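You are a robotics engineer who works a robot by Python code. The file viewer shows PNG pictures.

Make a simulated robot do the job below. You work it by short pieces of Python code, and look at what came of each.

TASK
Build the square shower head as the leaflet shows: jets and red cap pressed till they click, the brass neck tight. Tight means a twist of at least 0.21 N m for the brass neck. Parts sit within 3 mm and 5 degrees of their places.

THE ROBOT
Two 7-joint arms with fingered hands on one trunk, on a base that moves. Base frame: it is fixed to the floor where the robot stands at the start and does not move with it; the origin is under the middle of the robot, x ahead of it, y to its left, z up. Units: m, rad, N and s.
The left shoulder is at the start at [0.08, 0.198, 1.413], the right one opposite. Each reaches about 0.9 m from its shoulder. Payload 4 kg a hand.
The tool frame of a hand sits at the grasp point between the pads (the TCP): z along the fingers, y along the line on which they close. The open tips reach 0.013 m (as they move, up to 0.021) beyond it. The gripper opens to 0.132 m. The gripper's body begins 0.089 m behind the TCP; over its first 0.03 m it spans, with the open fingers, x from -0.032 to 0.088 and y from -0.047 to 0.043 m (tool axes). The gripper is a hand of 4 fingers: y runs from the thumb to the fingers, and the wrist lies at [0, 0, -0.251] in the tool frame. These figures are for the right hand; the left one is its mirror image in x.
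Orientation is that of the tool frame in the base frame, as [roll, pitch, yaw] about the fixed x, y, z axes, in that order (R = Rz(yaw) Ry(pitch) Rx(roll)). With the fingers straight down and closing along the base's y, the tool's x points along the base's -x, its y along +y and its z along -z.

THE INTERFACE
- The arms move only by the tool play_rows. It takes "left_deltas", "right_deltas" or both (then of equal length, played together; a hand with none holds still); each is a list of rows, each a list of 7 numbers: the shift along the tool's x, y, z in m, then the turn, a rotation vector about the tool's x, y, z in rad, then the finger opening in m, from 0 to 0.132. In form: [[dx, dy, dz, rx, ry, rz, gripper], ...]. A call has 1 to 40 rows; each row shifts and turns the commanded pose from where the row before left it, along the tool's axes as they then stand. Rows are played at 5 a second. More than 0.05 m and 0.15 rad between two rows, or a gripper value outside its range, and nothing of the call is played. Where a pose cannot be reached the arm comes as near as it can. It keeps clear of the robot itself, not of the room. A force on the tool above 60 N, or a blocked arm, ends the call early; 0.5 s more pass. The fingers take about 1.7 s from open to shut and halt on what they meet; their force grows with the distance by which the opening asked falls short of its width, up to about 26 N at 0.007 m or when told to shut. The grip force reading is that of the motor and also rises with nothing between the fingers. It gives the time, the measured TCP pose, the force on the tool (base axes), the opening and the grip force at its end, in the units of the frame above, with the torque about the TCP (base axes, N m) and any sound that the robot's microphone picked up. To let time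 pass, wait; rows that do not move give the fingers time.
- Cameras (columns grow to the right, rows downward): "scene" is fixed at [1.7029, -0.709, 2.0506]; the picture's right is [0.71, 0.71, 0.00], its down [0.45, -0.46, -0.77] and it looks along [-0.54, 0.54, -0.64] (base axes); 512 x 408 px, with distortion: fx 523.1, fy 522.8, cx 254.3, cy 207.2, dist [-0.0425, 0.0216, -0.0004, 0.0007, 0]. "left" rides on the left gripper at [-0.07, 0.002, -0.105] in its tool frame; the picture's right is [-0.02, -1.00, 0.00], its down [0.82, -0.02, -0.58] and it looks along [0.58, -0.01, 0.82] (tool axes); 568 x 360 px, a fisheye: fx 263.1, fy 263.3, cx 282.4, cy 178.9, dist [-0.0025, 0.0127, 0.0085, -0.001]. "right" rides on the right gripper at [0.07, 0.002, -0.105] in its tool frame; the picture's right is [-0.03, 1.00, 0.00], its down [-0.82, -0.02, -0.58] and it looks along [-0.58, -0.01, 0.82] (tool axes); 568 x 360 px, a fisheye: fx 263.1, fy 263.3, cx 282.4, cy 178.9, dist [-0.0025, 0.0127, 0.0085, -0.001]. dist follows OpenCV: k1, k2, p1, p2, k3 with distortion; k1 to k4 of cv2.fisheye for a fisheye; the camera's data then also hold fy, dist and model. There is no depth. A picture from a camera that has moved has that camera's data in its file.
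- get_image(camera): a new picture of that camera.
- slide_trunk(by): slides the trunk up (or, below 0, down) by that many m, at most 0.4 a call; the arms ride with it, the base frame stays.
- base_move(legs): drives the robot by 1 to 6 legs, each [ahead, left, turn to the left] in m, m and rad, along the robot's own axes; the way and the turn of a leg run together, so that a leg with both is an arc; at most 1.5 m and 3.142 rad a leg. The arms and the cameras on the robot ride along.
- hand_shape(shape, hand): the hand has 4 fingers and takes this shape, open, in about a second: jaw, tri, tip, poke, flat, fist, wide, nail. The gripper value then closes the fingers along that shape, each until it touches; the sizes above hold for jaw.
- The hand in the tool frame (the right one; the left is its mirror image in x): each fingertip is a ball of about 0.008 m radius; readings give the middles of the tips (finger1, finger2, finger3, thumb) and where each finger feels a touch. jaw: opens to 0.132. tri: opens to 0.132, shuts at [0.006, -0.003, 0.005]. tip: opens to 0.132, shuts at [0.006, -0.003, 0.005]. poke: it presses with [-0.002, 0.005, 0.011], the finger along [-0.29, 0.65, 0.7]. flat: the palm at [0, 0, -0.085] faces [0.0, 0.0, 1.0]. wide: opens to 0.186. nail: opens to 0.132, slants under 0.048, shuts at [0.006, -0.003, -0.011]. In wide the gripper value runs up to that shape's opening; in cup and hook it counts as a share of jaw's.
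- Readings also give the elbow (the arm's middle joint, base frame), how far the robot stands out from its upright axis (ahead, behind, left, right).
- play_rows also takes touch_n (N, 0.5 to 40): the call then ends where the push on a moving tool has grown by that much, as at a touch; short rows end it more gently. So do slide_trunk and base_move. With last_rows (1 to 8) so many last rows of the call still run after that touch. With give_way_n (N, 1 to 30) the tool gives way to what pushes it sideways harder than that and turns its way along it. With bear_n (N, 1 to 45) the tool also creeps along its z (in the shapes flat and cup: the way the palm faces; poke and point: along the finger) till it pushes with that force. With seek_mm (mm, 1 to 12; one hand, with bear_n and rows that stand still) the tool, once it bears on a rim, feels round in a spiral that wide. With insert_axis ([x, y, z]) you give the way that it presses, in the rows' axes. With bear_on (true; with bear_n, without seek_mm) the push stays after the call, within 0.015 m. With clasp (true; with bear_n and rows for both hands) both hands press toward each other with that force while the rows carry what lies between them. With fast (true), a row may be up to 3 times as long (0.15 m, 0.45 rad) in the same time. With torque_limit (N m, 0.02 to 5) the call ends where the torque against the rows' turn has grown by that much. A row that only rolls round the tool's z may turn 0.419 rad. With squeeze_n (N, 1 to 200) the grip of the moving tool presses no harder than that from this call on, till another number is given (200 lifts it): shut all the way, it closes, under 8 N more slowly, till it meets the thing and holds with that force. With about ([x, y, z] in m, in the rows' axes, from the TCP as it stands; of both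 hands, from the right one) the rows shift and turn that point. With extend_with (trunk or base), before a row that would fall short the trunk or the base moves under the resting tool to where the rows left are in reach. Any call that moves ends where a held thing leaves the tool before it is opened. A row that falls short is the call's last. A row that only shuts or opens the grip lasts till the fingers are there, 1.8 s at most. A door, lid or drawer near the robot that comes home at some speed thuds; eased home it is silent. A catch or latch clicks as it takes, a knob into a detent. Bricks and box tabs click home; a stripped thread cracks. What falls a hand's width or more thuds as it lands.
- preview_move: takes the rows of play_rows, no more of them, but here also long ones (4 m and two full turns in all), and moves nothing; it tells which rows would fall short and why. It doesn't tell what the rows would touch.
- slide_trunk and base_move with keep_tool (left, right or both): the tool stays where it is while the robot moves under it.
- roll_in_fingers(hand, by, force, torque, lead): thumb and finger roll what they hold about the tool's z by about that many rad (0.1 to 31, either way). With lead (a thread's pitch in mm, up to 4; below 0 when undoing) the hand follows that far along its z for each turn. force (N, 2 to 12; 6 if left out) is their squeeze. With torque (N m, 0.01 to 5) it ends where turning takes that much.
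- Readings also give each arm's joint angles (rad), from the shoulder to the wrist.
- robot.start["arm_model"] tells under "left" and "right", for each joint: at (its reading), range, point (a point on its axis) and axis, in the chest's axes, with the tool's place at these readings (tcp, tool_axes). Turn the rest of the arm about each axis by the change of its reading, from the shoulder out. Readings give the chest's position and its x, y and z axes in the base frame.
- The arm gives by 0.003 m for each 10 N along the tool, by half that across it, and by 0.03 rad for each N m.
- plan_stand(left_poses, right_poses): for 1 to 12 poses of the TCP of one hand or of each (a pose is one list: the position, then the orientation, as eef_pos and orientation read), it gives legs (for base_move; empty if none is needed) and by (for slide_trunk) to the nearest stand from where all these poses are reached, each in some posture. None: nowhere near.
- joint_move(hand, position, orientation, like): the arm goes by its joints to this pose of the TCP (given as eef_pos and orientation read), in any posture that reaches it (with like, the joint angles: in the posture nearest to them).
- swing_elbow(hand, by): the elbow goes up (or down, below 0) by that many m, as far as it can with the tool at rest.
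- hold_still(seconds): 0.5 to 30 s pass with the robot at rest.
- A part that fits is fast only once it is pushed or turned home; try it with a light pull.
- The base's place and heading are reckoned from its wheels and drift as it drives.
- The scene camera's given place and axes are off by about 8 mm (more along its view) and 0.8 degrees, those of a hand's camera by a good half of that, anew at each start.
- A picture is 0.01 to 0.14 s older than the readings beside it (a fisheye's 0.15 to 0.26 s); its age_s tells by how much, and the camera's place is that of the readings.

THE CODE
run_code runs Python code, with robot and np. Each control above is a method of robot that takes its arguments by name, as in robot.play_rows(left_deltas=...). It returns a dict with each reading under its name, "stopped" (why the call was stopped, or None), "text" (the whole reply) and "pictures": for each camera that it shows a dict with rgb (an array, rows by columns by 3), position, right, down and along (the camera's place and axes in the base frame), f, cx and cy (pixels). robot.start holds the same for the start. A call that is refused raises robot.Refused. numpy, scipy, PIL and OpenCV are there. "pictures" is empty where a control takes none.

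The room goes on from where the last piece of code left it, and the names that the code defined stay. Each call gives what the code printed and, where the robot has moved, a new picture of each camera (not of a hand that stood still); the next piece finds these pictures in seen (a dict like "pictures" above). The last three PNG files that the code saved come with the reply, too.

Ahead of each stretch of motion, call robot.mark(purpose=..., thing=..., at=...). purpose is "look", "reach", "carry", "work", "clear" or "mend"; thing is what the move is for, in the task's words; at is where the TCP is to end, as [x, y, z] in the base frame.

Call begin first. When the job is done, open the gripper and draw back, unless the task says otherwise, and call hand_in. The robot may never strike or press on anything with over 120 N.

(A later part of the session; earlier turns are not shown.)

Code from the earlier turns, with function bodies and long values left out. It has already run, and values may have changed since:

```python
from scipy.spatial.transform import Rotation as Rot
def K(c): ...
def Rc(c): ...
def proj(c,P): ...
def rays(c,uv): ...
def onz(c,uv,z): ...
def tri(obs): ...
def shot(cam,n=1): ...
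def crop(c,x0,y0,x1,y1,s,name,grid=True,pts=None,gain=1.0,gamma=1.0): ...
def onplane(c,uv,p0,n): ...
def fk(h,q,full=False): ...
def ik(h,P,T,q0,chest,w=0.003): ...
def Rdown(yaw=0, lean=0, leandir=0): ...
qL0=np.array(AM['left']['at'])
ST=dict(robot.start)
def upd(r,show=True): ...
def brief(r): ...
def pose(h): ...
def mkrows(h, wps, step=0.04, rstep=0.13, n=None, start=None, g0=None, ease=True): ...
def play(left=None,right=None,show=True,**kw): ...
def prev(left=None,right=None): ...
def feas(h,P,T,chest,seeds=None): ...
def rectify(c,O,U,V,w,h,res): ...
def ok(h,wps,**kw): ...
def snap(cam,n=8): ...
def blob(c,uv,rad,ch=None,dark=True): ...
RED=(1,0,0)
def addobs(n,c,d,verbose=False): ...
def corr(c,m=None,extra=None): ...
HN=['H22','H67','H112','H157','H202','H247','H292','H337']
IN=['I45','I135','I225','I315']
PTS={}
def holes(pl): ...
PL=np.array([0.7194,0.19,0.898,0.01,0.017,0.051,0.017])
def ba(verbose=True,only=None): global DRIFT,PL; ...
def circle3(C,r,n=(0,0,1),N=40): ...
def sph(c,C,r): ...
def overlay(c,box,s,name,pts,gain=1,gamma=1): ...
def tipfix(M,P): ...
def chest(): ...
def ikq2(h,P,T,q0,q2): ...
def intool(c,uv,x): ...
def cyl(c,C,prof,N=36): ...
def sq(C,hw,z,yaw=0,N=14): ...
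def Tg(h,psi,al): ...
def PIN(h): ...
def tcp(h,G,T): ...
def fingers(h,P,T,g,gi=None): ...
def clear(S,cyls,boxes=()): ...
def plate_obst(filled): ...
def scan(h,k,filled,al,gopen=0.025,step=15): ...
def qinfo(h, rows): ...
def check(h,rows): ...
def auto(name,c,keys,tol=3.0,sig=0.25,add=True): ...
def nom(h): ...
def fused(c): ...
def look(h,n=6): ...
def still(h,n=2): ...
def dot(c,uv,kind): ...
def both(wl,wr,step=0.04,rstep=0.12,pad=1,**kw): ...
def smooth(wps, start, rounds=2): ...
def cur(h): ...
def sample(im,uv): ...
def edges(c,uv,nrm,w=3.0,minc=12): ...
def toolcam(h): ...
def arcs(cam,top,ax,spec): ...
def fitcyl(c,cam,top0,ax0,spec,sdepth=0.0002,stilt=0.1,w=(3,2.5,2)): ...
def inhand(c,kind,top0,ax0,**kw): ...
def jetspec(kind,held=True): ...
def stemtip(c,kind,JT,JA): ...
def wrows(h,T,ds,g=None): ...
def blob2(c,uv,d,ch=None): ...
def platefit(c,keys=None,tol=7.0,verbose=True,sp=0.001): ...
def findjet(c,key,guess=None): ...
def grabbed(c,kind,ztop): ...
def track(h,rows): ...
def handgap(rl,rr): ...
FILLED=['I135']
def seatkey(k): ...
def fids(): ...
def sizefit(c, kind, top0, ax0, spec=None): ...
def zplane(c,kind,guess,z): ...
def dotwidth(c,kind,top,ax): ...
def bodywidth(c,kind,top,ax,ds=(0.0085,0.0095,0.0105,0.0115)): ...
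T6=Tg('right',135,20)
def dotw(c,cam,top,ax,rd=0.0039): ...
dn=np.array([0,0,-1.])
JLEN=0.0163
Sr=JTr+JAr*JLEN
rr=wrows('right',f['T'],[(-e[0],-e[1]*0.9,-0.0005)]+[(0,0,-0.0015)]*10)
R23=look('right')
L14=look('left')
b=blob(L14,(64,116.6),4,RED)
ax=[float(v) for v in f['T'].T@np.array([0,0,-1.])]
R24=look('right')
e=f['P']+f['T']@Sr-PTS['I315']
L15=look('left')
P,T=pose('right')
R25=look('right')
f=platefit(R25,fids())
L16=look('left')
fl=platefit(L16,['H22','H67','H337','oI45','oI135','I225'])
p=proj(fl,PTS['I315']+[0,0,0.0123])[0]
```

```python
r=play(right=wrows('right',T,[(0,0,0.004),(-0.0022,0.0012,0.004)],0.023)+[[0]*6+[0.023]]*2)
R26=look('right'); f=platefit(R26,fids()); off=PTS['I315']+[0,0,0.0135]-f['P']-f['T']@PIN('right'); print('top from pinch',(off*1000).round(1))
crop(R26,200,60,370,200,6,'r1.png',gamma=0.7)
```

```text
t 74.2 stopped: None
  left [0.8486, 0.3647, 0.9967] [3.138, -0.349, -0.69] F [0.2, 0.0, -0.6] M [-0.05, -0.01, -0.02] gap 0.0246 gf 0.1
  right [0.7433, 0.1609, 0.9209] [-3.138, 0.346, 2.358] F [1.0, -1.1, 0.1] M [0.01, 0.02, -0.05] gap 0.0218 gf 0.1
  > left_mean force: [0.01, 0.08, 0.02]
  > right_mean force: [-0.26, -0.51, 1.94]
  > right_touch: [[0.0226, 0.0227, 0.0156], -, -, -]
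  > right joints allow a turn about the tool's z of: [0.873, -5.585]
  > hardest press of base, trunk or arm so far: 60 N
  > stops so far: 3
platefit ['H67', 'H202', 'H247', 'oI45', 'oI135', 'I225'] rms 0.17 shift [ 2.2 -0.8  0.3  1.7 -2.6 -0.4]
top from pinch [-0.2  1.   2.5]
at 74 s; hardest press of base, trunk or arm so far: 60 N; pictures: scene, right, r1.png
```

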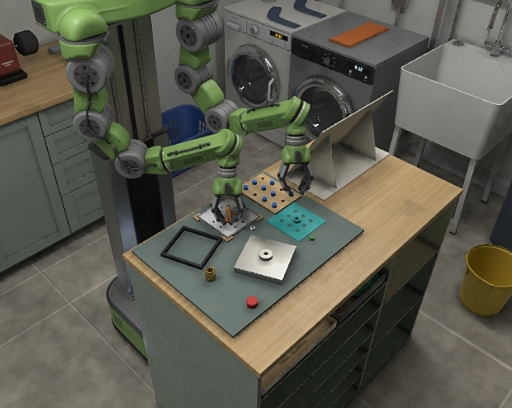

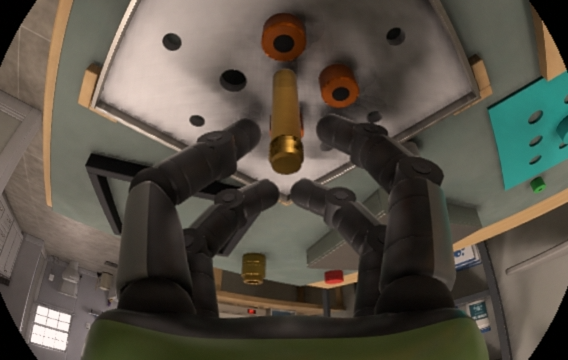

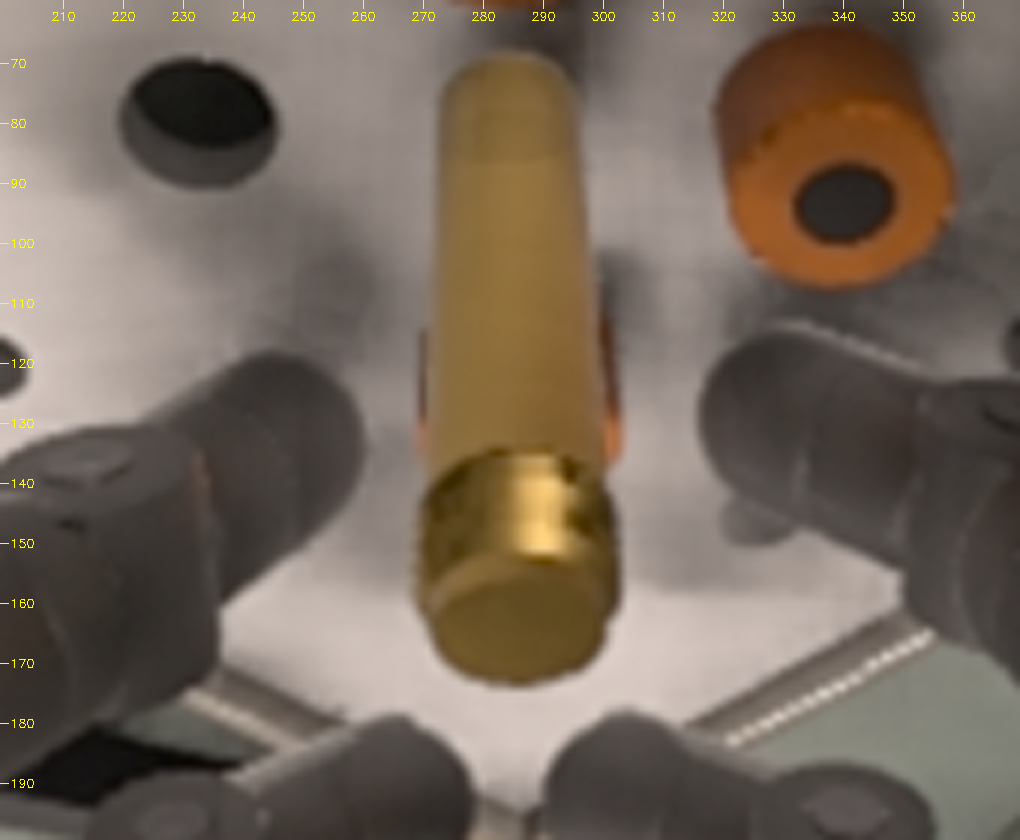

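```python
P,T=pose('right')
r=play(right=wrows('right',T,[(0,0.0004,0.0008)],0.020)+[[0]*6+[0.006]]*3,squeeze_n=20); print(r['right_fingertips'])
robot.mark(purpose='work',thing='orange jet',at=(P-[0,0,0.001]).tolist())
r=play(right=wrows('right',T,[(0,0,-0.0015)]*7),touch_n=18)
L17=look('left'); fl=platefit(L17,['H22','H67','H337','oI45','oI135','I225']); p=proj(fl,PTS['I315']+[0,0,0.0123])[0]; print(blob(L17,p,4,RED),p)
crop(L17,20,60,120,150,8,'l1.png',pts=[p])
```

```text
t 75.8 stopped: None
  left [0.8485, 0.3648, 0.9967] [3.138, -0.349, -0.69] F [0.1, 0.3, -0.5] M [-0.01, -0.02, 0.0] gap 0.0246 gf 0.1
  right [0.7431, 0.1606, 0.92] [-3.136, 0.346, 2.358] F [0.0, 0.3, -0.3] M [0.02, 0.01, 0.01] gap 0.0121 gf 20.3
  > left_mean force: [0.29, -0.2, 0.08]
  > right_mean force: [0.34, 0.61, 0.11]
  > right_touch: [[0.0177, 0.008, 0.0049], -, -, [0.0168, -0.0077, 0.0046]]
  > right joints allow a turn about the tool's z of: [0.873, -5.585]
  > hardest press of base, trunk or arm so far: 60 N
  > stops so far: 3
[[0.0179, 0.013, 0.0047], [-0.0175, 0.0053, 0.0018], [-0.018, -0.0052, 0.0022], [0.0179, -0.0128, 0.0043]]
t 78.0 stopped: stopped in row 7 (right hand): the force on the tool changed by as much as was asked; the commanded pose now lies on the row's line, as far along as the tool got
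  left [0.8484, 0.3648, 0.9965] [3.138, -0.349, -0.69] F [0.6, 0.0, 0.3] M [0.02, 0.01, 0.0] gap 0.0246 gf 0.1
  right [0.7433, 0.1614, 0.9176] [-3.138, 0.341, 2.361] F [1.1, -0.4, 2.1] M [0.01, 0.03, -0.04] gap 0.0125 gf 19.9
  > right_touch: [[0.019, 0.009, 0.0056], -, -, [0.0181, -0.0092, 0.005]]
  > right joints allow a turn about the tool's z of: [0.873, -5.585]
  > heard: snap
  > hardest press of base, trunk or arm so far: 60 N
  > stops so far: 3
  > stopped in row 7 (right hand): the force on the tool changed by as much as was asked; the commanded pose now lies on the row's line, as far along as the tool got
platefit ['H67', 'H337', 'oI45', 'oI135'] rms 0.04 shift [ 1.2  0.8 -0.   0.3  0.1  1.3]
None [ 64.11955824 115.85468743]
at 78 s; hardest press of base, trunk or arm so far: 60 N; pictures: scene, right, l1.png
```

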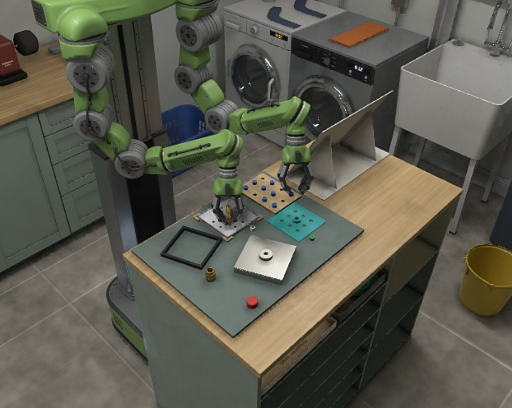

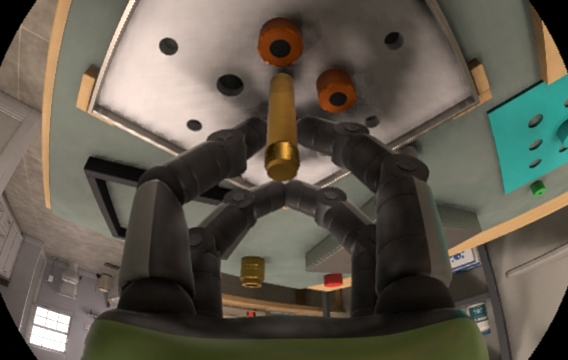

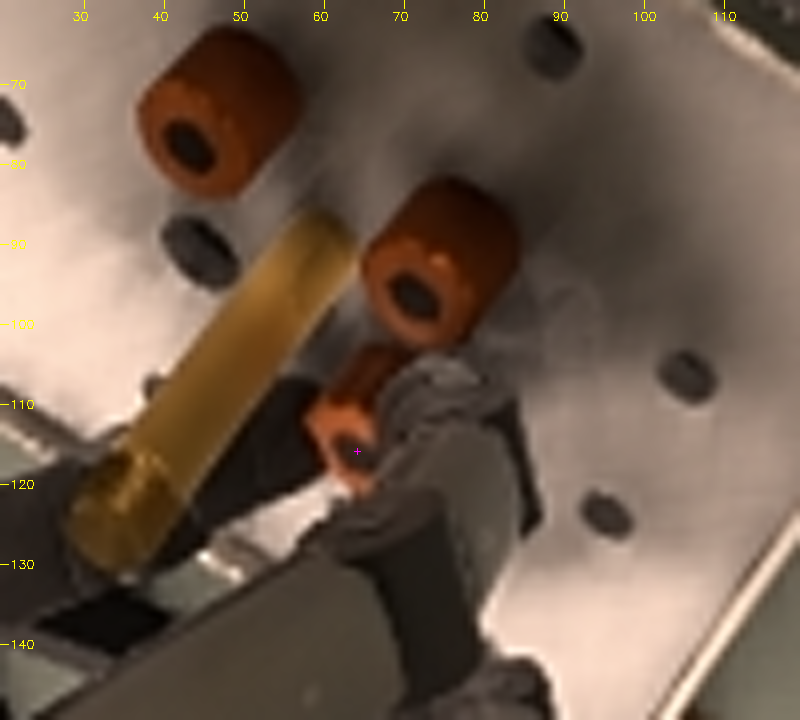

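```python
FILLED.append('I315')
PTS['o4'][2]=0.9111
def margin(h,o):
    # distance of the upper link's lower joint from the trunk's side and front, in the chest's axes
    out=[]
    for q in o:
        p=fk(h,q[:7],True)[2][2]; out.append((round(p[0],3),round(abs(p[1]),3)))
    return out
print('contact state',margin('right',[np.array([0.147,-0.768,1.257,1.382,2.238,2.391,-1.126])]),'start',margin('left',[qL0]))
Pr0,Tr0=pose('right'); Tp=Tg('right',195,0)
wr=smooth([(Pr0+[0,0,0.06],Tr0,0.025),((0.79,0.04,1.0),Tg('right',165,8),0.025),((0.81,-0.09,1.0),Tp,0.025)],(Pr0,Tr0,0.025))
for psi,al in ((60,20),(60,15),(70,15),(55,12)):
    T7=Tg('left',psi,al); Ph=tcp('left',PTS['o4']+[0,0,0.024],T7)
    wl=smooth([((0.74,0.32,0.985),Tg('left',90,al),0.025),(Ph+[0.01,0,0.015],T7,0.025),(Ph,T7,0.025)],cur('left'))
    T8=Tg('left',45,al)
    rl=mkrows('left',wl+[(Ph-[0,0,0.026],T7,None),(Ph+[0,0,0.04],T7,None),(tcp('left',PTS['I225']+[0,0,0.075],T8),T8,None),(tcp('left',PTS['I225']+[0,0,0.01],T8),T8,None)])
    o=qinfo('left',rl); m=margin('left',o); i=np.argmin([a for a,b in m])
    print(psi,al,'worst',m[i],o[i].round(2),'max q6',np.abs(o[:,5]).max().round(2),'q7 min',o[:,6].min().round(2),'err',o[:,7].max().round(4),o[:,8].max().round(3))
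    cy_,bx=plate_obst(FILLED); bx+=[('jig',(0.633,0.661,0.264,0.273,0.899)),('rack',(0.628,0.82,0.312,0.45,0.901))]; cy_['b11']=(0.6515,0.3354,0.008,0.9125)
    P=tcp('left',PTS['o4']-[0,0,0.002],T7); print('   clear',clear(fingers('left',P,T7,0.025),cy_,bx),clear(fingers('left',P,T7,0.016,-0.003),cy_,bx))
```

```text
contact state [(np.float64(-0.037), np.float64(0.181))] start [(np.float64(-0.026), np.float64(0.177))]
60 20 worst (np.float64(-0.049), np.float64(0.201)) [-0.03 -0.86  1.24  1.52  1.61 -2.83 -2.23  0.    0.  ] max q6 2.83 q7 min -2.46 err 0.0 0.0
   clear (np.float64(0.0033251163438877945), 'jig') (np.float64(0.0028111867048392237), 'jig')
60 15 worst (np.float64(-0.045), np.float64(0.21)) [-0.11 -0.83  1.14  1.64  1.54 -2.83 -2.19  0.    0.  ] max q6 2.83 q7 min -2.42 err 0.0 0.0
   clear (np.float64(0.003325116343887843), 'jig') (np.float64(0.0028111867048392324), 'jig')
70 15 worst (np.float64(-0.036), np.float64(0.205)) [-0.07 -0.75  0.94  1.79  1.51 -2.79 -2.06  0.    0.  ] max q6 2.83 q7 min -2.39 err 0.0 0.0
   clear (np.float64(0.004860089023761819), 'jig') (np.float64(0.004077098081149706), 'jig')
55 12 worst (np.float64(-0.042), np.float64(0.218)) [-0.17 -0.82  1.13  1.66  1.48 -2.83 -2.23  0.    0.  ] max q6 2.83 q7 min -2.44 err 0.0 0.0
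   clear (np.float64(0.002661166437941939), 'rim') (np.float64(0.002418837159291882), 'jig')
at 78 s; hardest press of base, trunk or arm so far: 60 N; pictures: none, as the robot has not moved
```

```python
import itertools
H=holes(PL)
def cl_hole(k,filled,psi,al,h='left'):
    cy_,bx=plate_obst(filled); T=Tg(h,psi,al); P=tcp(h,H[k]+[0,0,0.010],T)
    return min(clear(fingers(h,P,T,g,gi),cy_,bx)[0] for g,gi in ((0.013,-0.004),(0.022,0.022),(0.018,0.008)))
AL=22; PS=list(range(190,345,5))
base_={(k,p):cl_hole(k,IN,p,AL) for k in HN for p in PS}
def cl_one(k,j,psi,al):
    T=Tg('left',psi,al); P=tcp('left',H[k]+[0,0,0.010],T)
    return min(clear(fingers('left',P,T,g,gi),{j:(H[j][0],H[j][1],0.008,PL[2]+0.012)})[0] for g,gi in ((0.013,-0.004),(0.022,0.022),(0.018,0.008)))
pair={(k,j,p):cl_one(k,j,p,AL) for k in HN for j in HN if j!=k for p in PS}
for k in HN: print(k,'alone',' '.join('%d:%.1f'%(p,base_[k,p]*1000) for p in PS if base_[k,p]>0.001))
for k in HN: print(k,'all  ',' '.join('%d:%.1f'%(p,v*1000) for p in PS for v in [min([base_[k,p]]+[pair[k,j,p] for j in HN if j!=k])] if v>0.001))
```

```text
H22 alone 190:10.4 195:8.9 200:7.4 205:5.9 210:4.6 215:3.3 220:2.1 225:1.1
H67 alone 225:1.0 230:2.1 235:3.2 240:4.5 245:5.8 250:7.3 255:8.8 260:10.3 265:11.9 270:12.8 275:11.9 280:10.3 285:8.8 290:7.1 295:4.2 300:1.1
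H112 alone 245:4.1 250:6.9 255:8.9 260:10.4 265:12.0 270:12.7 275:12.0 280:10.4 285:8.9 290:7.4 295:5.9 300:4.6 305:3.3 310:2.1 315:1.1
H157 alone 190:2.4 195:1.8 315:1.0 320:2.1 325:3.2 330:4.5 335:5.8 340:7.3
H202 alone 190:3.5 195:3.5 200:3.5 205:3.5 210:3.5 215:3.2 220:2.1 225:1.1 335:4.1 340:6.9
H247 alone 225:1.0 230:2.1 235:3.1 240:3.5 245:3.5 250:3.5 255:3.5 260:3.5 265:3.5 270:3.5 275:3.2 280:2.4 285:1.8
H292 alone 255:1.7 260:2.4 265:3.1 270:3.5 275:3.5 280:3.5 285:3.5 290:3.5 295:3.5 300:3.5 305:3.2 310:2.1 315:1.1
H337 alone 190:10.3 195:8.8 200:7.1 205:4.2 210:1.1 315:1.0 320:2.1 325:3.1 330:3.5 335:3.5 340:3.5
H22 all   215:1.6 220:2.1 225:1.1
H67 all   225:1.0 230:2.1 235:1.6 295:2.1 300:1.1
H112 all   245:2.2 305:1.6 310:2.1 315:1.1
H157 all   315:1.0 320:2.1 325:1.6
H202 all   205:2.1 210:3.5 215:3.2 220:2.1 225:1.1 335:2.2
H247 all   225:1.0 230:2.1 235:3.1 240:3.5 245:2.2
H292 all   295:2.1 300:3.5 305:3.2 310:2.1 315:1.1
H337 all   205:2.1 210:1.1 315:1.0 320:2.1 325:3.1 330:3.5 335:2.2
at 78 s; hardest press of base, trunk or arm so far: 60 N; pictures: none, as the robot has not moved
```

```python
PLAN=[('b11','H157',330),('b12','H67',270),('b23','H112',310),('b22','H292',285),('b31','H247',240),('b32','H22',210),('b43','H202',210),('b41','H337',330)]
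fl_=list(IN)
for b,k,psi in PLAN:
    print(b,k,psi,round(cl_hole(k,fl_,psi,AL)*1000,1)); fl_.append(k)
def simplan(base,q0,seq):
    c=np.array([base[0],base[1],1.41]); q=np.array(q0); P,T=fk('left',q); P=P+c; out=[]
    for nm,wps in seq:
        rows=mkrows('left',wps,start=(P,T)); Q=[]
        for r_ in rows:
            P=P+T@np.array(r_[:3]); T=T@Rot.from_rotvec(r_[3:6]).as_matrix(); q,ep,er=ik('left',P-c,T,q,np.zeros(3),w=0.001); Q.append(np.r_[q,ep,er])
        Q=np.array(Q); m=margin('left',Q); i=np.argmin([a+1.0*b for a,b in m])
        print('  ',nm,'worst j3',[float(v) for v in m[i]],'q2 %.2f q6 %.2f q7 %.2f..%.2f err %.4f'%(Q[:,1].min(),np.abs(Q[:,5]).max(),Q[:,6].min(),Q[:,6].max(),Q[:,7].max()+Q[:,8].max()/4))
T7=Tg('left',65,16); T8=Tg('left',45,16)
seq=[('o4',[(tcp('left',PTS['o4']+[0,0,0.06],T7),T7),(tcp('left',PTS['o4'],T7),T7)]),('I225',[(tcp('left',PTS['o4']+[0,0,0.04],T7),T7),(tcp('left',H['I225']+[0,0,0.07],T8),T8),(tcp('left',H['I225']+[0,0,0.01],T8),T8),(tcp('left',H['I225']+[0,0,0.07],T8),T8)])]
for b,k,psi in PLAN:
    T=Tg('left',psi,AL); seq+=[(b,[(tcp('left',PTS[b]+[0,0,0.04],T),T),(tcp('left',PTS[b],T),T)]),(k,[(tcp('left',PTS[b]+[0,0,0.04],T),T),(tcp('left',H[k]+[0,0,0.07],T),T),(tcp('left',H[k]+[0,0,0.01],T),T),(tcp('left',H[k]+[0,0,0.07],T),T)])]
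for base in ((0.275,0.18),):
    print(base); simplan(base,ST['left_joint angles'],seq)
```

```text
b11 H157 330 4.5
b12 H67 270 12.8
b23 H112 310 2.1
b22 H292 285 3.5
b31 H247 240 3.4
b32 H22 210 4.6
b43 H202 210 3.4
b41 H337 330 3.4
(0.275, 0.18)
   o4 worst j3 [0.002, 0.204] q2 -0.51 q6 2.83 q7 -2.31..-1.53 err 0.0000
   I225 worst j3 [0.011, 0.206] q2 -0.45 q6 2.76 q7 -2.43..-2.15 err 0.0000
   b11 worst j3 [0.012, 0.223] q2 -0.64 q6 2.83 q7 -2.97..-2.26 err 0.2226
   H157 worst j3 [-0.003, 0.249] q2 -0.64 q6 2.83 q7 -2.97..-2.97 err 0.2226
   b12 worst j3 [0.037, 0.231] q2 -1.10 q6 2.83 q7 -2.97..-2.97 err 0.3778
   H67 worst j3 [0.108, 0.306] q2 -1.12 q6 2.83 q7 -2.97..-2.97 err 0.4762
   b23 worst j3 [-0.002, 0.264] q2 -1.12 q6 2.83 q7 -2.97..-2.97 err 0.4788
   H112 worst j3 [-0.003, 0.264] q2 -0.68 q6 2.83 q7 -2.97..-2.97 err 0.3861
   b22 worst j3 [0.043, 0.232] q2 -1.09 q6 2.83 q7 -2.97..-2.97 err 0.4386
   H292 worst j3 [0.118, 0.143] q2 -1.08 q6 2.83 q7 -2.97..-2.97 err 0.4771
   b31 worst j3 [0.103, 0.161] q2 -1.12 q6 2.83 q7 -2.97..-2.97 err 0.5642
   H247 worst j3 [0.113, 0.323] q2 -1.12 q6 2.83 q7 -2.97..-2.97 err 0.5408
   b32 worst j3 [0.118, 0.343] q2 -1.12 q6 2.83 q7 -2.97..-2.97 err 0.6353
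   H22 worst j3 [0.109, 0.31] q2 -1.12 q6 2.83 q7 -2.97..-2.97 err 0.6591
   b43 worst j3 [0.116, 0.333] q2 -1.12 q6 2.83 q7 -2.97..-2.97 err 0.6551
   H202 worst j3 [0.105, 0.294] q2 -1.12 q6 2.83 q7 -2.97..-2.97 err 0.6275
   b41 worst j3 [0.191, 0.097] q2 -1.12 q6 2.83 q7 -2.97..-2.97 err 0.6248
   H337 worst j3 [0.185, 0.129] q2 0.85 q6 2.83 q7 -2.97..-2.97 err 0.2651
at 78 s; hardest press of base, trunk or arm so far: 60 N; pictures: none, as the robot has not moved
```

```python
PLAN=[('b43','H22',205),('b41','H202',210),('b32','H247',240),('b31','H67',270),('b23','H292',300),('b22','H112',310),('b12','H157',320),('b11','H337',328)]
fl_=list(IN)
for b,k,psi in PLAN:
    print(b,k,psi,round(cl_hole(k,fl_,psi,AL)*1000,1)); fl_.append(k)
seq=seq[:2]
for b,k,psi in PLAN:
    T=Tg('left',psi,AL); seq+=[(b,[(tcp('left',PTS[b]+[0,0,0.04],T),T),(tcp('left',PTS[b],T),T)]),(k,[(tcp('left',PTS[b]+[0,0,0.04],T),T),(tcp('left',H[k]+[0,0,0.07],T),T),(tcp('left',H[k]+[0,0,0.01],T),T),(tcp('left',H[k]+[0,0,0.07],T),T)])]
for base in ((0.275,0.19),):
    print(base); simplan(base,ST['left_joint angles'],seq)
```

```text
b43 H22 205 5.9
b41 H202 210 3.5
b32 H247 240 3.5
b31 H67 270 12.8
b23 H292 300 3.4
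b22 H112 310 2.1
b12 H157 320 2.1
b11 H337 328 3.5
(0.275, 0.19)
   o4 worst j3 [0.011, 0.198] q2 -0.48 q6 2.83 q7 -2.29..-1.53 err 0.0000
   I225 worst j3 [0.011, 0.211] q2 -0.42 q6 2.75 q7 -2.42..-2.12 err 0.0000
   b43 worst j3 [0.017, 0.199] q2 -0.37 q6 2.69 q7 -2.19..-0.57 err 0.0000
   H22 worst j3 [0.032, 0.199] q2 -0.29 q6 2.13 q7 -0.57..0.08 err 0.0000
   b41 worst j3 [0.042, 0.206] q2 -0.23 q6 2.12 q7 -0.24..0.04 err 0.0000
   H202 worst j3 [0.037, 0.209] q2 -0.41 q6 2.31 q7 -0.22..0.49 err 0.0000
   b32 worst j3 [0.018, 0.213] q2 -0.45 q6 2.31 q7 0.33..0.49 err 0.0000
   H247 worst j3 [0.022, 0.209] q2 -0.37 q6 2.47 q7 0.35..1.12 err 0.0000
   b31 worst j3 [0.039, 0.212] q2 -0.26 q6 2.49 q7 1.10..1.18 err 0.0000
   H67 worst j3 [0.042, 0.209] q2 -0.24 q6 2.55 q7 1.13..1.46 err 0.0000
   b23 worst j3 [0.007, 0.206] q2 -0.44 q6 2.58 q7 1.46..1.55 err 0.0000
   H292 worst j3 [0.007, 0.206] q2 -0.44 q6 2.60 q7 1.50..2.13 err 0.0000
   b22 worst j3 [0.015, 0.208] q2 -0.40 q6 2.59 q7 1.76..2.13 err 0.0000
   H112 worst j3 [0.015, 0.208] q2 -0.41 q6 2.60 q7 1.80..2.20 err 0.0000
   b12 worst j3 [-0.018, 0.213] q2 -0.62 q6 2.59 q7 1.95..2.19 err 0.0000
   H157 worst j3 [-0.018, 0.213] q2 -0.64 q6 2.64 q7 1.99..2.49 err 0.0000
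   b11 worst j3 [-0.007, 0.219] q2 -0.57 q6 2.64 q7 2.24..2.47 err 0.0000
   H337 worst j3 [-0.007, 0.219] q2 -0.55 q6 2.63 q7 2.28..2.49 err 0.0000
at 78 s; hardest press of base, trunk or arm so far: 60 N; pictures: none, as the robot has not moved
```

```python
SH=np.array([-0.0635,0.041,0]); T7=Tg('left',65,14); T8=Tg('left',45,14)
Pr0,Tr0=pose('right')
wr=smooth([(Pr0+[0,0,0.062],Tr0,0.023),((0.80,0.04,1.0),Tg('right',165,8),0.023),(np.array([0.80,-0.07,1.0])-SH,Tp,0.023)],(Pr0,Tr0,0.023))
Ph=tcp('left',PTS['o4']+[0,0,0.056],T7)
wl=smooth([((0.78,0.30,0.99),Tg('left',95,16),0.025),(Ph-SH,T7,0.025)],cur('left'))
rr=[[0]*6+[0.023]]*2+wrows('right',Tr0,[(0,0,0.004)],0.023)+mkrows('right',wr,step=0.035,start=(Pr0+[0,0,0.004],Tr0),g0=0.023)
rl=mkrows('left',wl,rstep=0.135); print(len(rr),len(rl))
rl=[[0]*6+[0.025]]*6+rl; rr+=[[0]*6+[0.023]]*(len(rl)-len(rr))
print(handgap(rl,rr)); o=qinfo('left',rl); print(o[-1].round(2),margin('left',o[-1:]))
t=robot.preview_move(left_deltas=rl,right_deltas=rr)['text']; print(t.split('\n')[0])
if 'every row is in reach' in t and handgap(rl,rr).min()>0.04:
    robot.mark(purpose='clear',thing='orange jet',at=(np.array([0.80,-0.07,1.0])-SH).tolist())
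    r=play(left=rl,right=rr); print(r['left_joint angles'],r['right_joint angles'])
    if r['stopped'] is None:
        robot.mark(purpose='reach',thing='orange jet',at=tcp('left',PTS['o4'],T7).tolist())
        r=upd(robot.base_move(legs=[[-0.0635,0.041,0]])); print(r['robot x, y, heading'])
        L18=look('left'); R27=look('right'); crop(L18,120,0,460,260,4,'l1.png',pts=proj(fused(L18),[PTS[k] for k in fids()+['o4','b11']]))
```

```text
15 11
[0.1  0.1  0.1  0.1  0.11 0.13 0.15 0.16 0.19 0.21 0.24 0.26 0.28 0.3
 0.3  0.28 0.27]
[-0.2  -0.48  0.92  1.57  1.54 -2.83 -1.98  0.    0.  ] [(np.float64(0.003), np.float64(0.213))]
every row is in reach
t 83.4 stopped: None
  left [0.7051, 0.2281, 0.9761] [-3.141, -0.239, -2.006] F [0.2, 0.5, 0.6] M [-0.05, 0.04, -0.01] gap 0.0246 gf 0.1
  right [0.8603, -0.1133, 1.0015] [-3.141, 0.006, -2.885] F [0.4, -0.4, -0.3] M [0.03, -0.02, -0.01] gap 0.024 gf 0.0
  > left joints allow a turn about the tool's z of: [1.047, -5.411]
  > right joints allow a turn about the tool's z of: [3.142, -3.491]
  > hardest press of base, trunk or arm so far: 60 N
  > stops so far: 3
[-0.204, -0.499, 0.951, 1.545, 1.471, -2.77, -2.046] [0.14, -0.054, 1.016, 0.981, 2.147, 2.513, 0.175]
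t 85.0 stopped: None
  left [0.6408, 0.27, 0.978] [-3.136, -0.239, -2.009] F [0.0, -1.5, -1.0] M [0.0, -0.03, -0.01] gap 0.0246 gf 0.0
  right [0.7954, -0.0695, 1.0049] [-3.135, 0.008, -2.886] F [-0.1, 0.3, -0.1] M [-0.01, 0.02, -0.04] gap 0.024 gf 0.0
  > hardest press of base, trunk or arm so far: 60 N
  > stops so far: 3
[0.2798, 0.1943, -0.004]
at 85 s; hardest press of base, trunk or arm so far: 60 N; pictures: scene, right, left, l1.png
```

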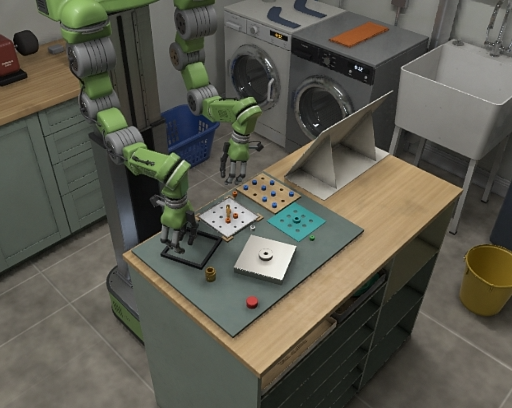

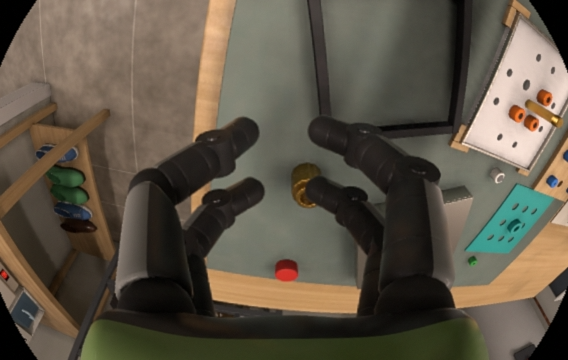

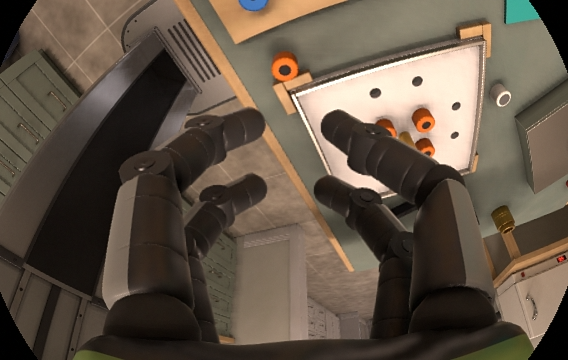

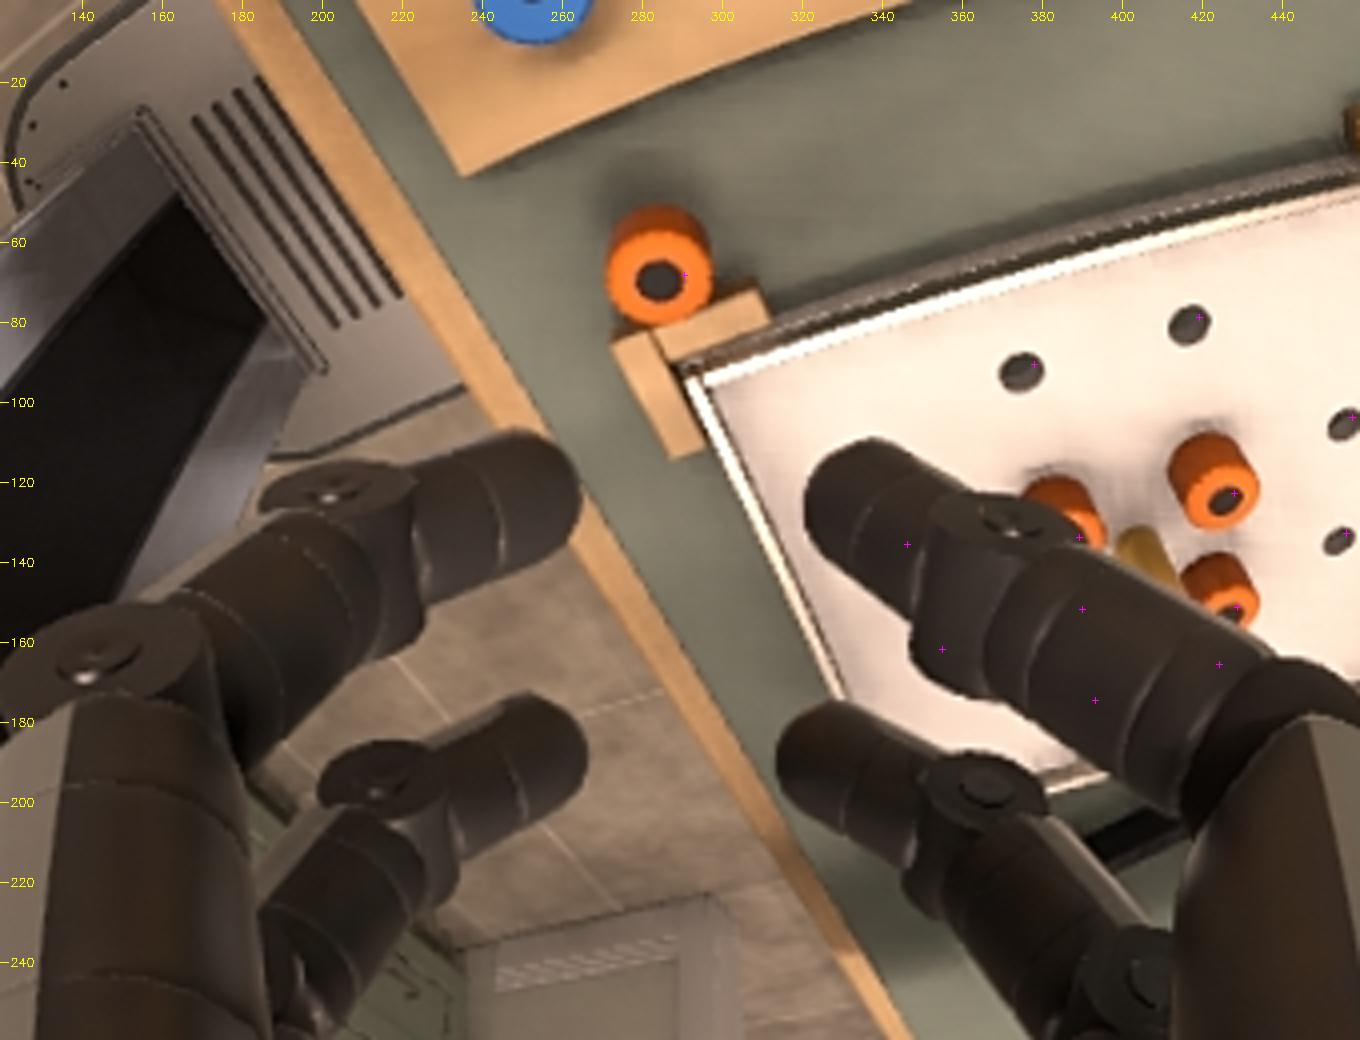

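```python
X,f=findjet(L18,'o4')
rl=mkrows('left',[(tcp('left',X+[0,0,0.016],T7),T7,0.025)],n=4,start=(f['P'],f['T']))+still('left',2)
r=play(left=rl); print(r['robot x, y, heading'],r['left_joint angles'])
L19=look('left'); f=platefit(L19,fids(),sp=0.002); X,f0=findjet(L19,'o4')
b=blob2(L19,proj(f0,X)[0],14,RED)
for z in (0.9101,0.9111,0.9121):
    Xz=onz(f,b[0],z)[0]; print(z,Xz.round(4),dotw(L19,f,Xz,dn))
print('ref',[dotw(L19,f,PTS[k],dn) for k in ('oI45','oI135','oI315') if k in f['got']])
crop(L19,200,0,500,220,5,'l1.png',pts=proj(f,[PTS[k] for k in fids()+['o4','b11']]))
```

```text
o4 seen at [0.6442 0.2851 0.9111] map diff mm [-4.   0.4  0. ] blob 11.2 exp 11.7
t 86.4 stopped: None
  left [0.6418, 0.2689, 0.9336] [3.14, -0.242, -2.006] F [0.3, 1.2, -0.4] M [0.02, 0.0, 0.0] gap 0.0246 gf 0.0
  right [0.7985, -0.0717, 1.0018] [-3.139, 0.006, -2.886] F [0.0, -0.6, -0.3] M [-0.01, -0.01, 0.02] gap 0.024 gf 0.0
  > left_mean force: [0.48, 0.11, -0.19]
  > right_mean force: [-0.01, 0.24, 0.1]
  > left joints allow a turn about the tool's z of: [1.047, -5.585]
  > hardest press of base, trunk or arm so far: 60 N
  > stops so far: 3
[0.2802, 0.1941, -0.004] [-0.204, -0.435, 0.749, 1.599, 1.286, -2.562, -2.244]
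platefit ['H22', 'H67', 'H247', 'H337'] rms 0.05 shift [-0.1  1.4 -0.9  0.8  0.6 -0.5]
o4 seen at [0.6473 0.2839 0.9111] map diff mm [-0.8 -0.9  0. ] blob 14.1 exp 15.0
0.9101 [0.6472 0.2852 0.9101] [7.64 7.83]
0.9111 [0.6474 0.2859 0.9111] [7.57 7.76]
0.9121 [0.6477 0.2865 0.9121] [7.5  7.68]
ref []
at 86 s; hardest press of base, trunk or arm so far: 60 N; pictures: scene, right, left, l1.png
```

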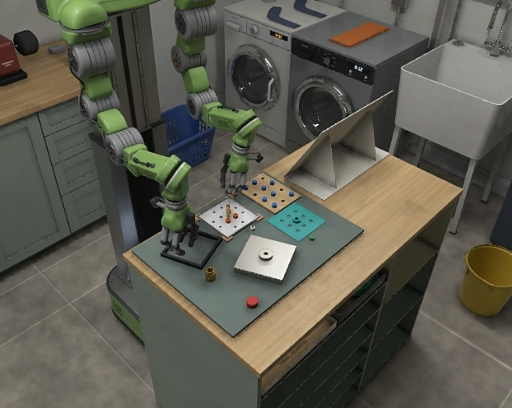

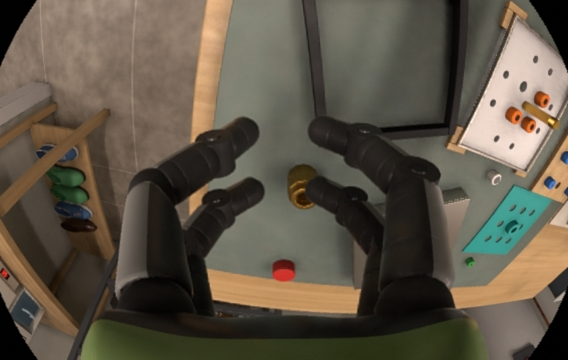

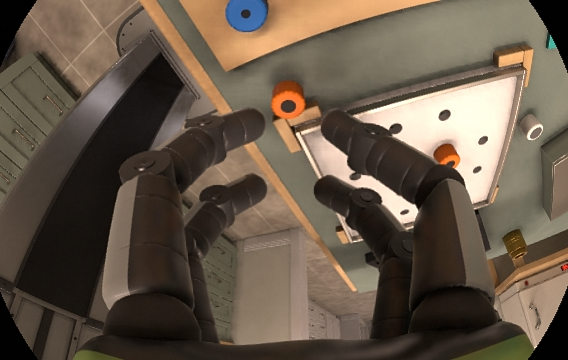

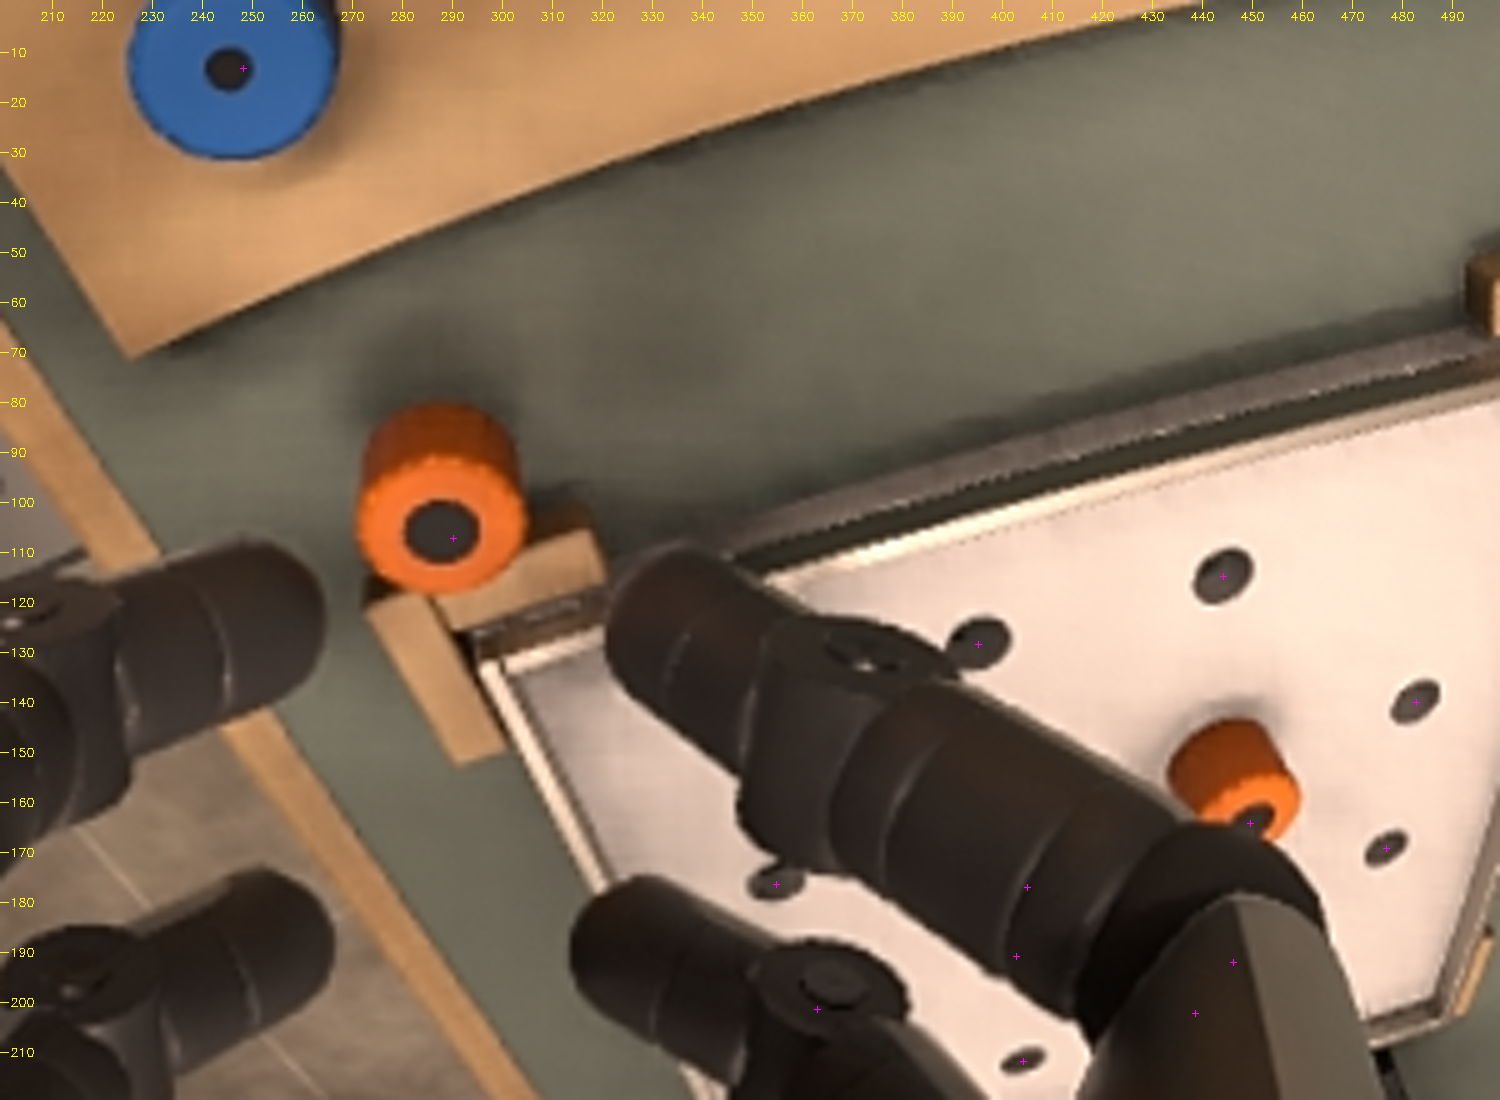

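```python
X=onz(f,b[0],0.9103)[0]
rl=mkrows('left',[(tcp('left',X-[0,0,0.0021],T7),T7,0.025)],n=4,start=(f['P'],f['T']))+still('left',2)
r=play(left=rl)
L20=look('left'); f=platefit(L20,fids(),sp=0.002); X_,f0=findjet(L20,'o4'); b=blob2(L20,proj(f0,X_)[0],16,RED); X2=onz(f,b[0],0.9103)[0]
off=X2-f['P']-f['T']@PIN('left'); print('top from pinch',(off*1000).round(1),dotw(L20,f,X2,dn),X2-X)
crop(L20,220,60,390,200,6,'l1.png')
```

```text
t 87.7 stopped: None
  left [0.6392, 0.2691, 0.9175] [3.138, -0.242, -2.006] F [0.0, -0.7, 0.6] M [-0.01, 0.01, -0.01] gap 0.0246 gf 0.1
  right [0.8006, -0.0721, 1.002] [-3.139, 0.006, -2.886] F [-0.3, 0.0, 0.1] M [0.03, 0.0, -0.02] gap 0.024 gf 0.0
  > left_mean force: [-0.2, 0.07, 0.02]
  > right_mean force: [0.16, -0.2, 0.28]
  > left joints allow a turn about the tool's z of: [0.873, -5.76]
  > hardest press of base, trunk or arm so far: 60 N
  > stops so far: 3
platefit ['H22', 'H67', 'H337'] rms 0.05 shift [ 1.   2.3 -0.   0.2 -0.1 -0.4]
o4 seen at [0.6467 0.2836 0.9111] map diff mm [-1.5 -1.2  0. ] blob 15.1 exp 16.9
top from pinch [ 0.3 -0.4  2.2] [7.8  7.57] [ 0.00027627 -0.00010722  0.        ]
at 88 s; hardest press of base, trunk or arm so far: 60 N; pictures: scene, left, l1.png
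```

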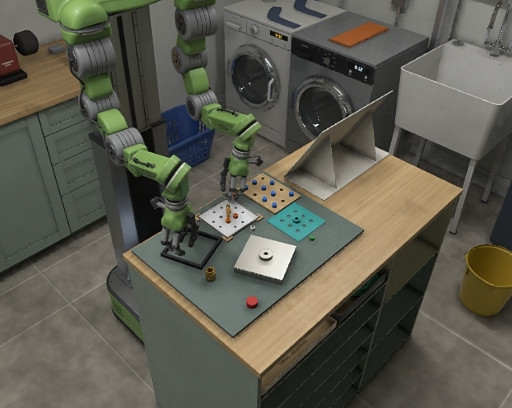

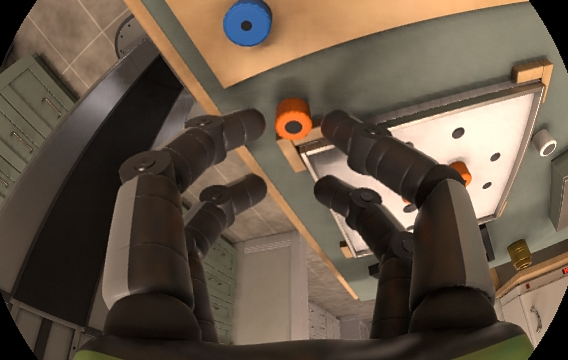

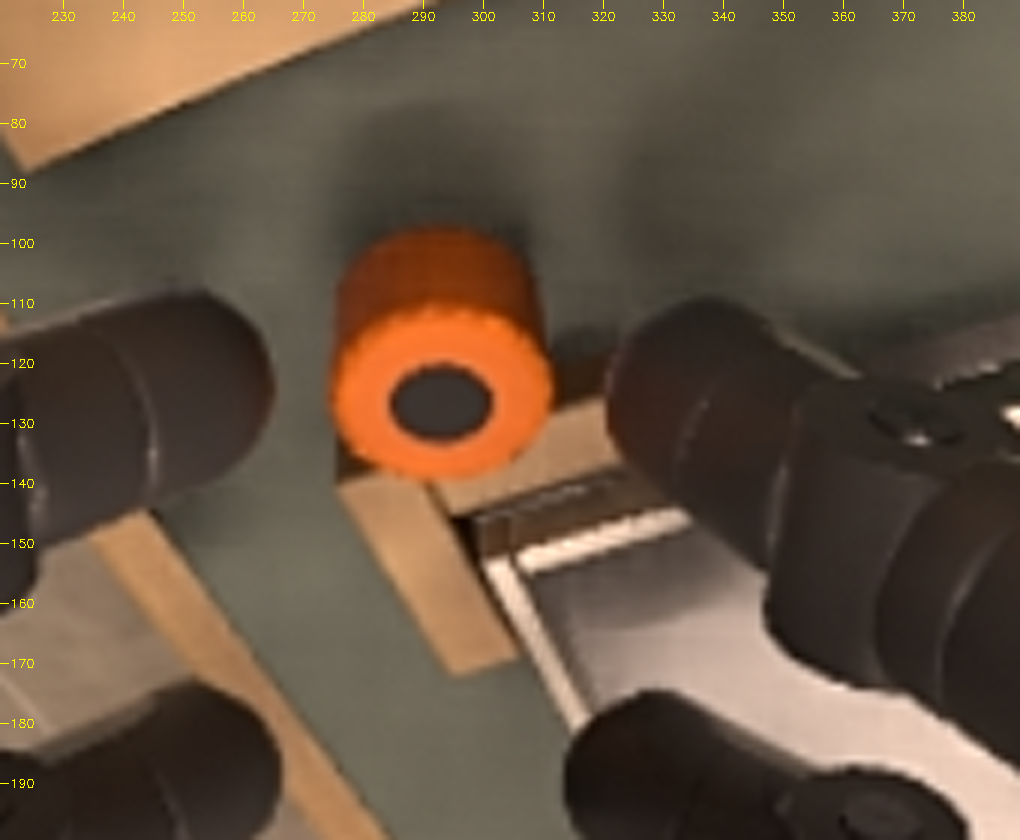

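```python
JTl=f['T'].T@(X2-f['P']); JAl=f['T'].T@dn; Sl=JTl+JAl*JLEN
RACK={k:PTS[k].copy() for k in ('b11','b12','b22','b23','b31','b32','b41','b43')}
def obst(skip=()):
    cy_,bx=plate_obst(FILLED)
    for k,p in RACK.items():
        if k not in skip: cy_[k]=(p[0],p[1],0.008,p[2])
    cy_['white']=(*PTS['white'][:2],0.008,0.907); cy_['tealhub']=(*PTS['teal'][:2],0.012,0.907)
    return cy_,bx
def pathclear(h,rows,held=None,skip=(),gi=None,start=None,frm=0):
    cy_,bx=obst(skip); P,T=start or pose(h); out=[]
    for i,r_ in enumerate(rows):
        for u in (0.33,0.67,1.0):
            p=P+T@np.array(r_[:3])*u; t=T@Rot.from_rotvec(np.array(r_[3:6])*u).as_matrix()
            X,rad=fingers(h,p,t,0.013 if held is not None else r_[6],-0.004 if held is not None else None)
            if held is not None: X=np.vstack([X,p+t@held+[0,0,0.008],p+t@held+[0,0,0.012]]); rad=np.r_[rad,0.0085,0.0085]
            d=clear((X,rad),cy_,bx)
            if i>=frm: out.append((round(d[0]*1000,1),d[1],i))
        P,T=p,t
    return min(out)
P0,_=pose('left'); Pend=PTS['I225']+[0,0,0.036]-T8@Sl
wl=smooth([(P0+[0,0,0.04],T7,0.006),((0.66,0.19,0.968),Tg('left',50,14),0.006),(Pend+[-0.01,-0.006,0.006],T8,0.006),(Pend,T8,0.006)],(P0,T7,0.006))
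rl=mkrows('left',wl,step=0.025,g0=0.006)+[[0]*6+[0.006]]*2
print(pathclear('left',rl,Sl,frm=1))
if check('left',rl) and pathclear('left',rl,Sl,frm=1)[0]>3:
    r=play(left=[[0]*6+[0.006]]*3,squeeze_n=18)
    if r['left_grip_force']>8 and 0.008<r['left_finger_gap']<0.018:
        robot.mark(purpose='carry',thing='orange jet',at=(PTS['I225']-[0,0,0.004]-T8@Sl).tolist())
        r=play(left=rl)
        L21=look('left'); f=platefit(L21,fids(),sp=0.002); _,t_,a_=stemtip(L21,'o',JTl,JAl); print(JTl*1000,dotw(L21,f,f['P']+f['T']@t_,dn),[dotw(L21,f,PTS[k],dn) for k in ('oI45','oI135','oI315') if k in f['got']])
        crop(L21,170,0,420,220,5,'l1.png',gamma=0.8,pts=proj(f,[PTS[k] for k in fids()]))
```

```text
(np.float64(10.4), 'stud', 7)
10 rows; every row is in reach | q end [-0.45 -0.09  0.74  1.27  1.34 -2.62 -2.29] min q2 -0.46 max|q6| 2.68 err 0.0000
t 89.1 stopped: None
  left [0.6392, 0.269, 0.9176] [3.138, -0.242, -2.006] F [-0.2, 0.0, 0.0] M [-0.01, 0.0, -0.03] gap 0.0121 gf 18.3
  right [0.8006, -0.0721, 1.0019] [-3.139, 0.006, -2.886] F [-0.3, -1.1, 0.4] M [-0.01, 0.01, -0.01] gap 0.024 gf 0.1
  > left_mean force: [0.16, -0.18, 0.06]
  > left_touch: [[-0.0196, 0.0088, 0.0041], -, -, [-0.0188, -0.0069, 0.0052]]
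  > right_mean force: [-0.09, -0.08, 0.17]
  > left joints allow a turn about the tool's z of: [0.873, -5.76]
  > hardest press of base, trunk or arm so far: 60 N
  > stops so far: 3
t 91.3 stopped: None
  left [0.6881, 0.1613, 0.9587] [-3.141, -0.245, -2.359] F [0.5, 0.2, -0.7] M [0.01, 0.01, -0.01] gap 0.0121 gf 18.0
  right [0.8003, -0.0722, 1.0021] [-3.139, 0.006, -2.886] F [0.4, 0.2, 0.6] M [0.01, 0.01, -0.02] gap 0.024 gf 0.0
  > left_mean force: [0.04, -0.25, -0.33]
  > left_touch: [[-0.0193, 0.0084, 0.0034], -, -, [-0.0179, -0.0064, 0.005]]
  > right_mean force: [0.04, 0.12, 0.03]
  > left joints allow a turn about the tool's z of: [0.873, -5.76]
  > hardest press of base, trunk or arm so far: 60 N
  > stops so far: 3
platefit ['H157', 'H292', 'oI135', 'oI315'] rms 0.09 shift [1.5 2.3 0.6 0.2 0.9 0.2]
in hand top [-16.97   0.28   2.87] tilt deg [ 2.4 -0.7  0.5] rms 0.18
[-17.24276001  -0.45797934   2.95447291] [7.81 7.8 ] [array([7.65, 7.72]), array([7.72, 7.68])]
at 91 s; hardest press of base, trunk or arm so far: 60 N; pictures: scene, left, l1.png
```

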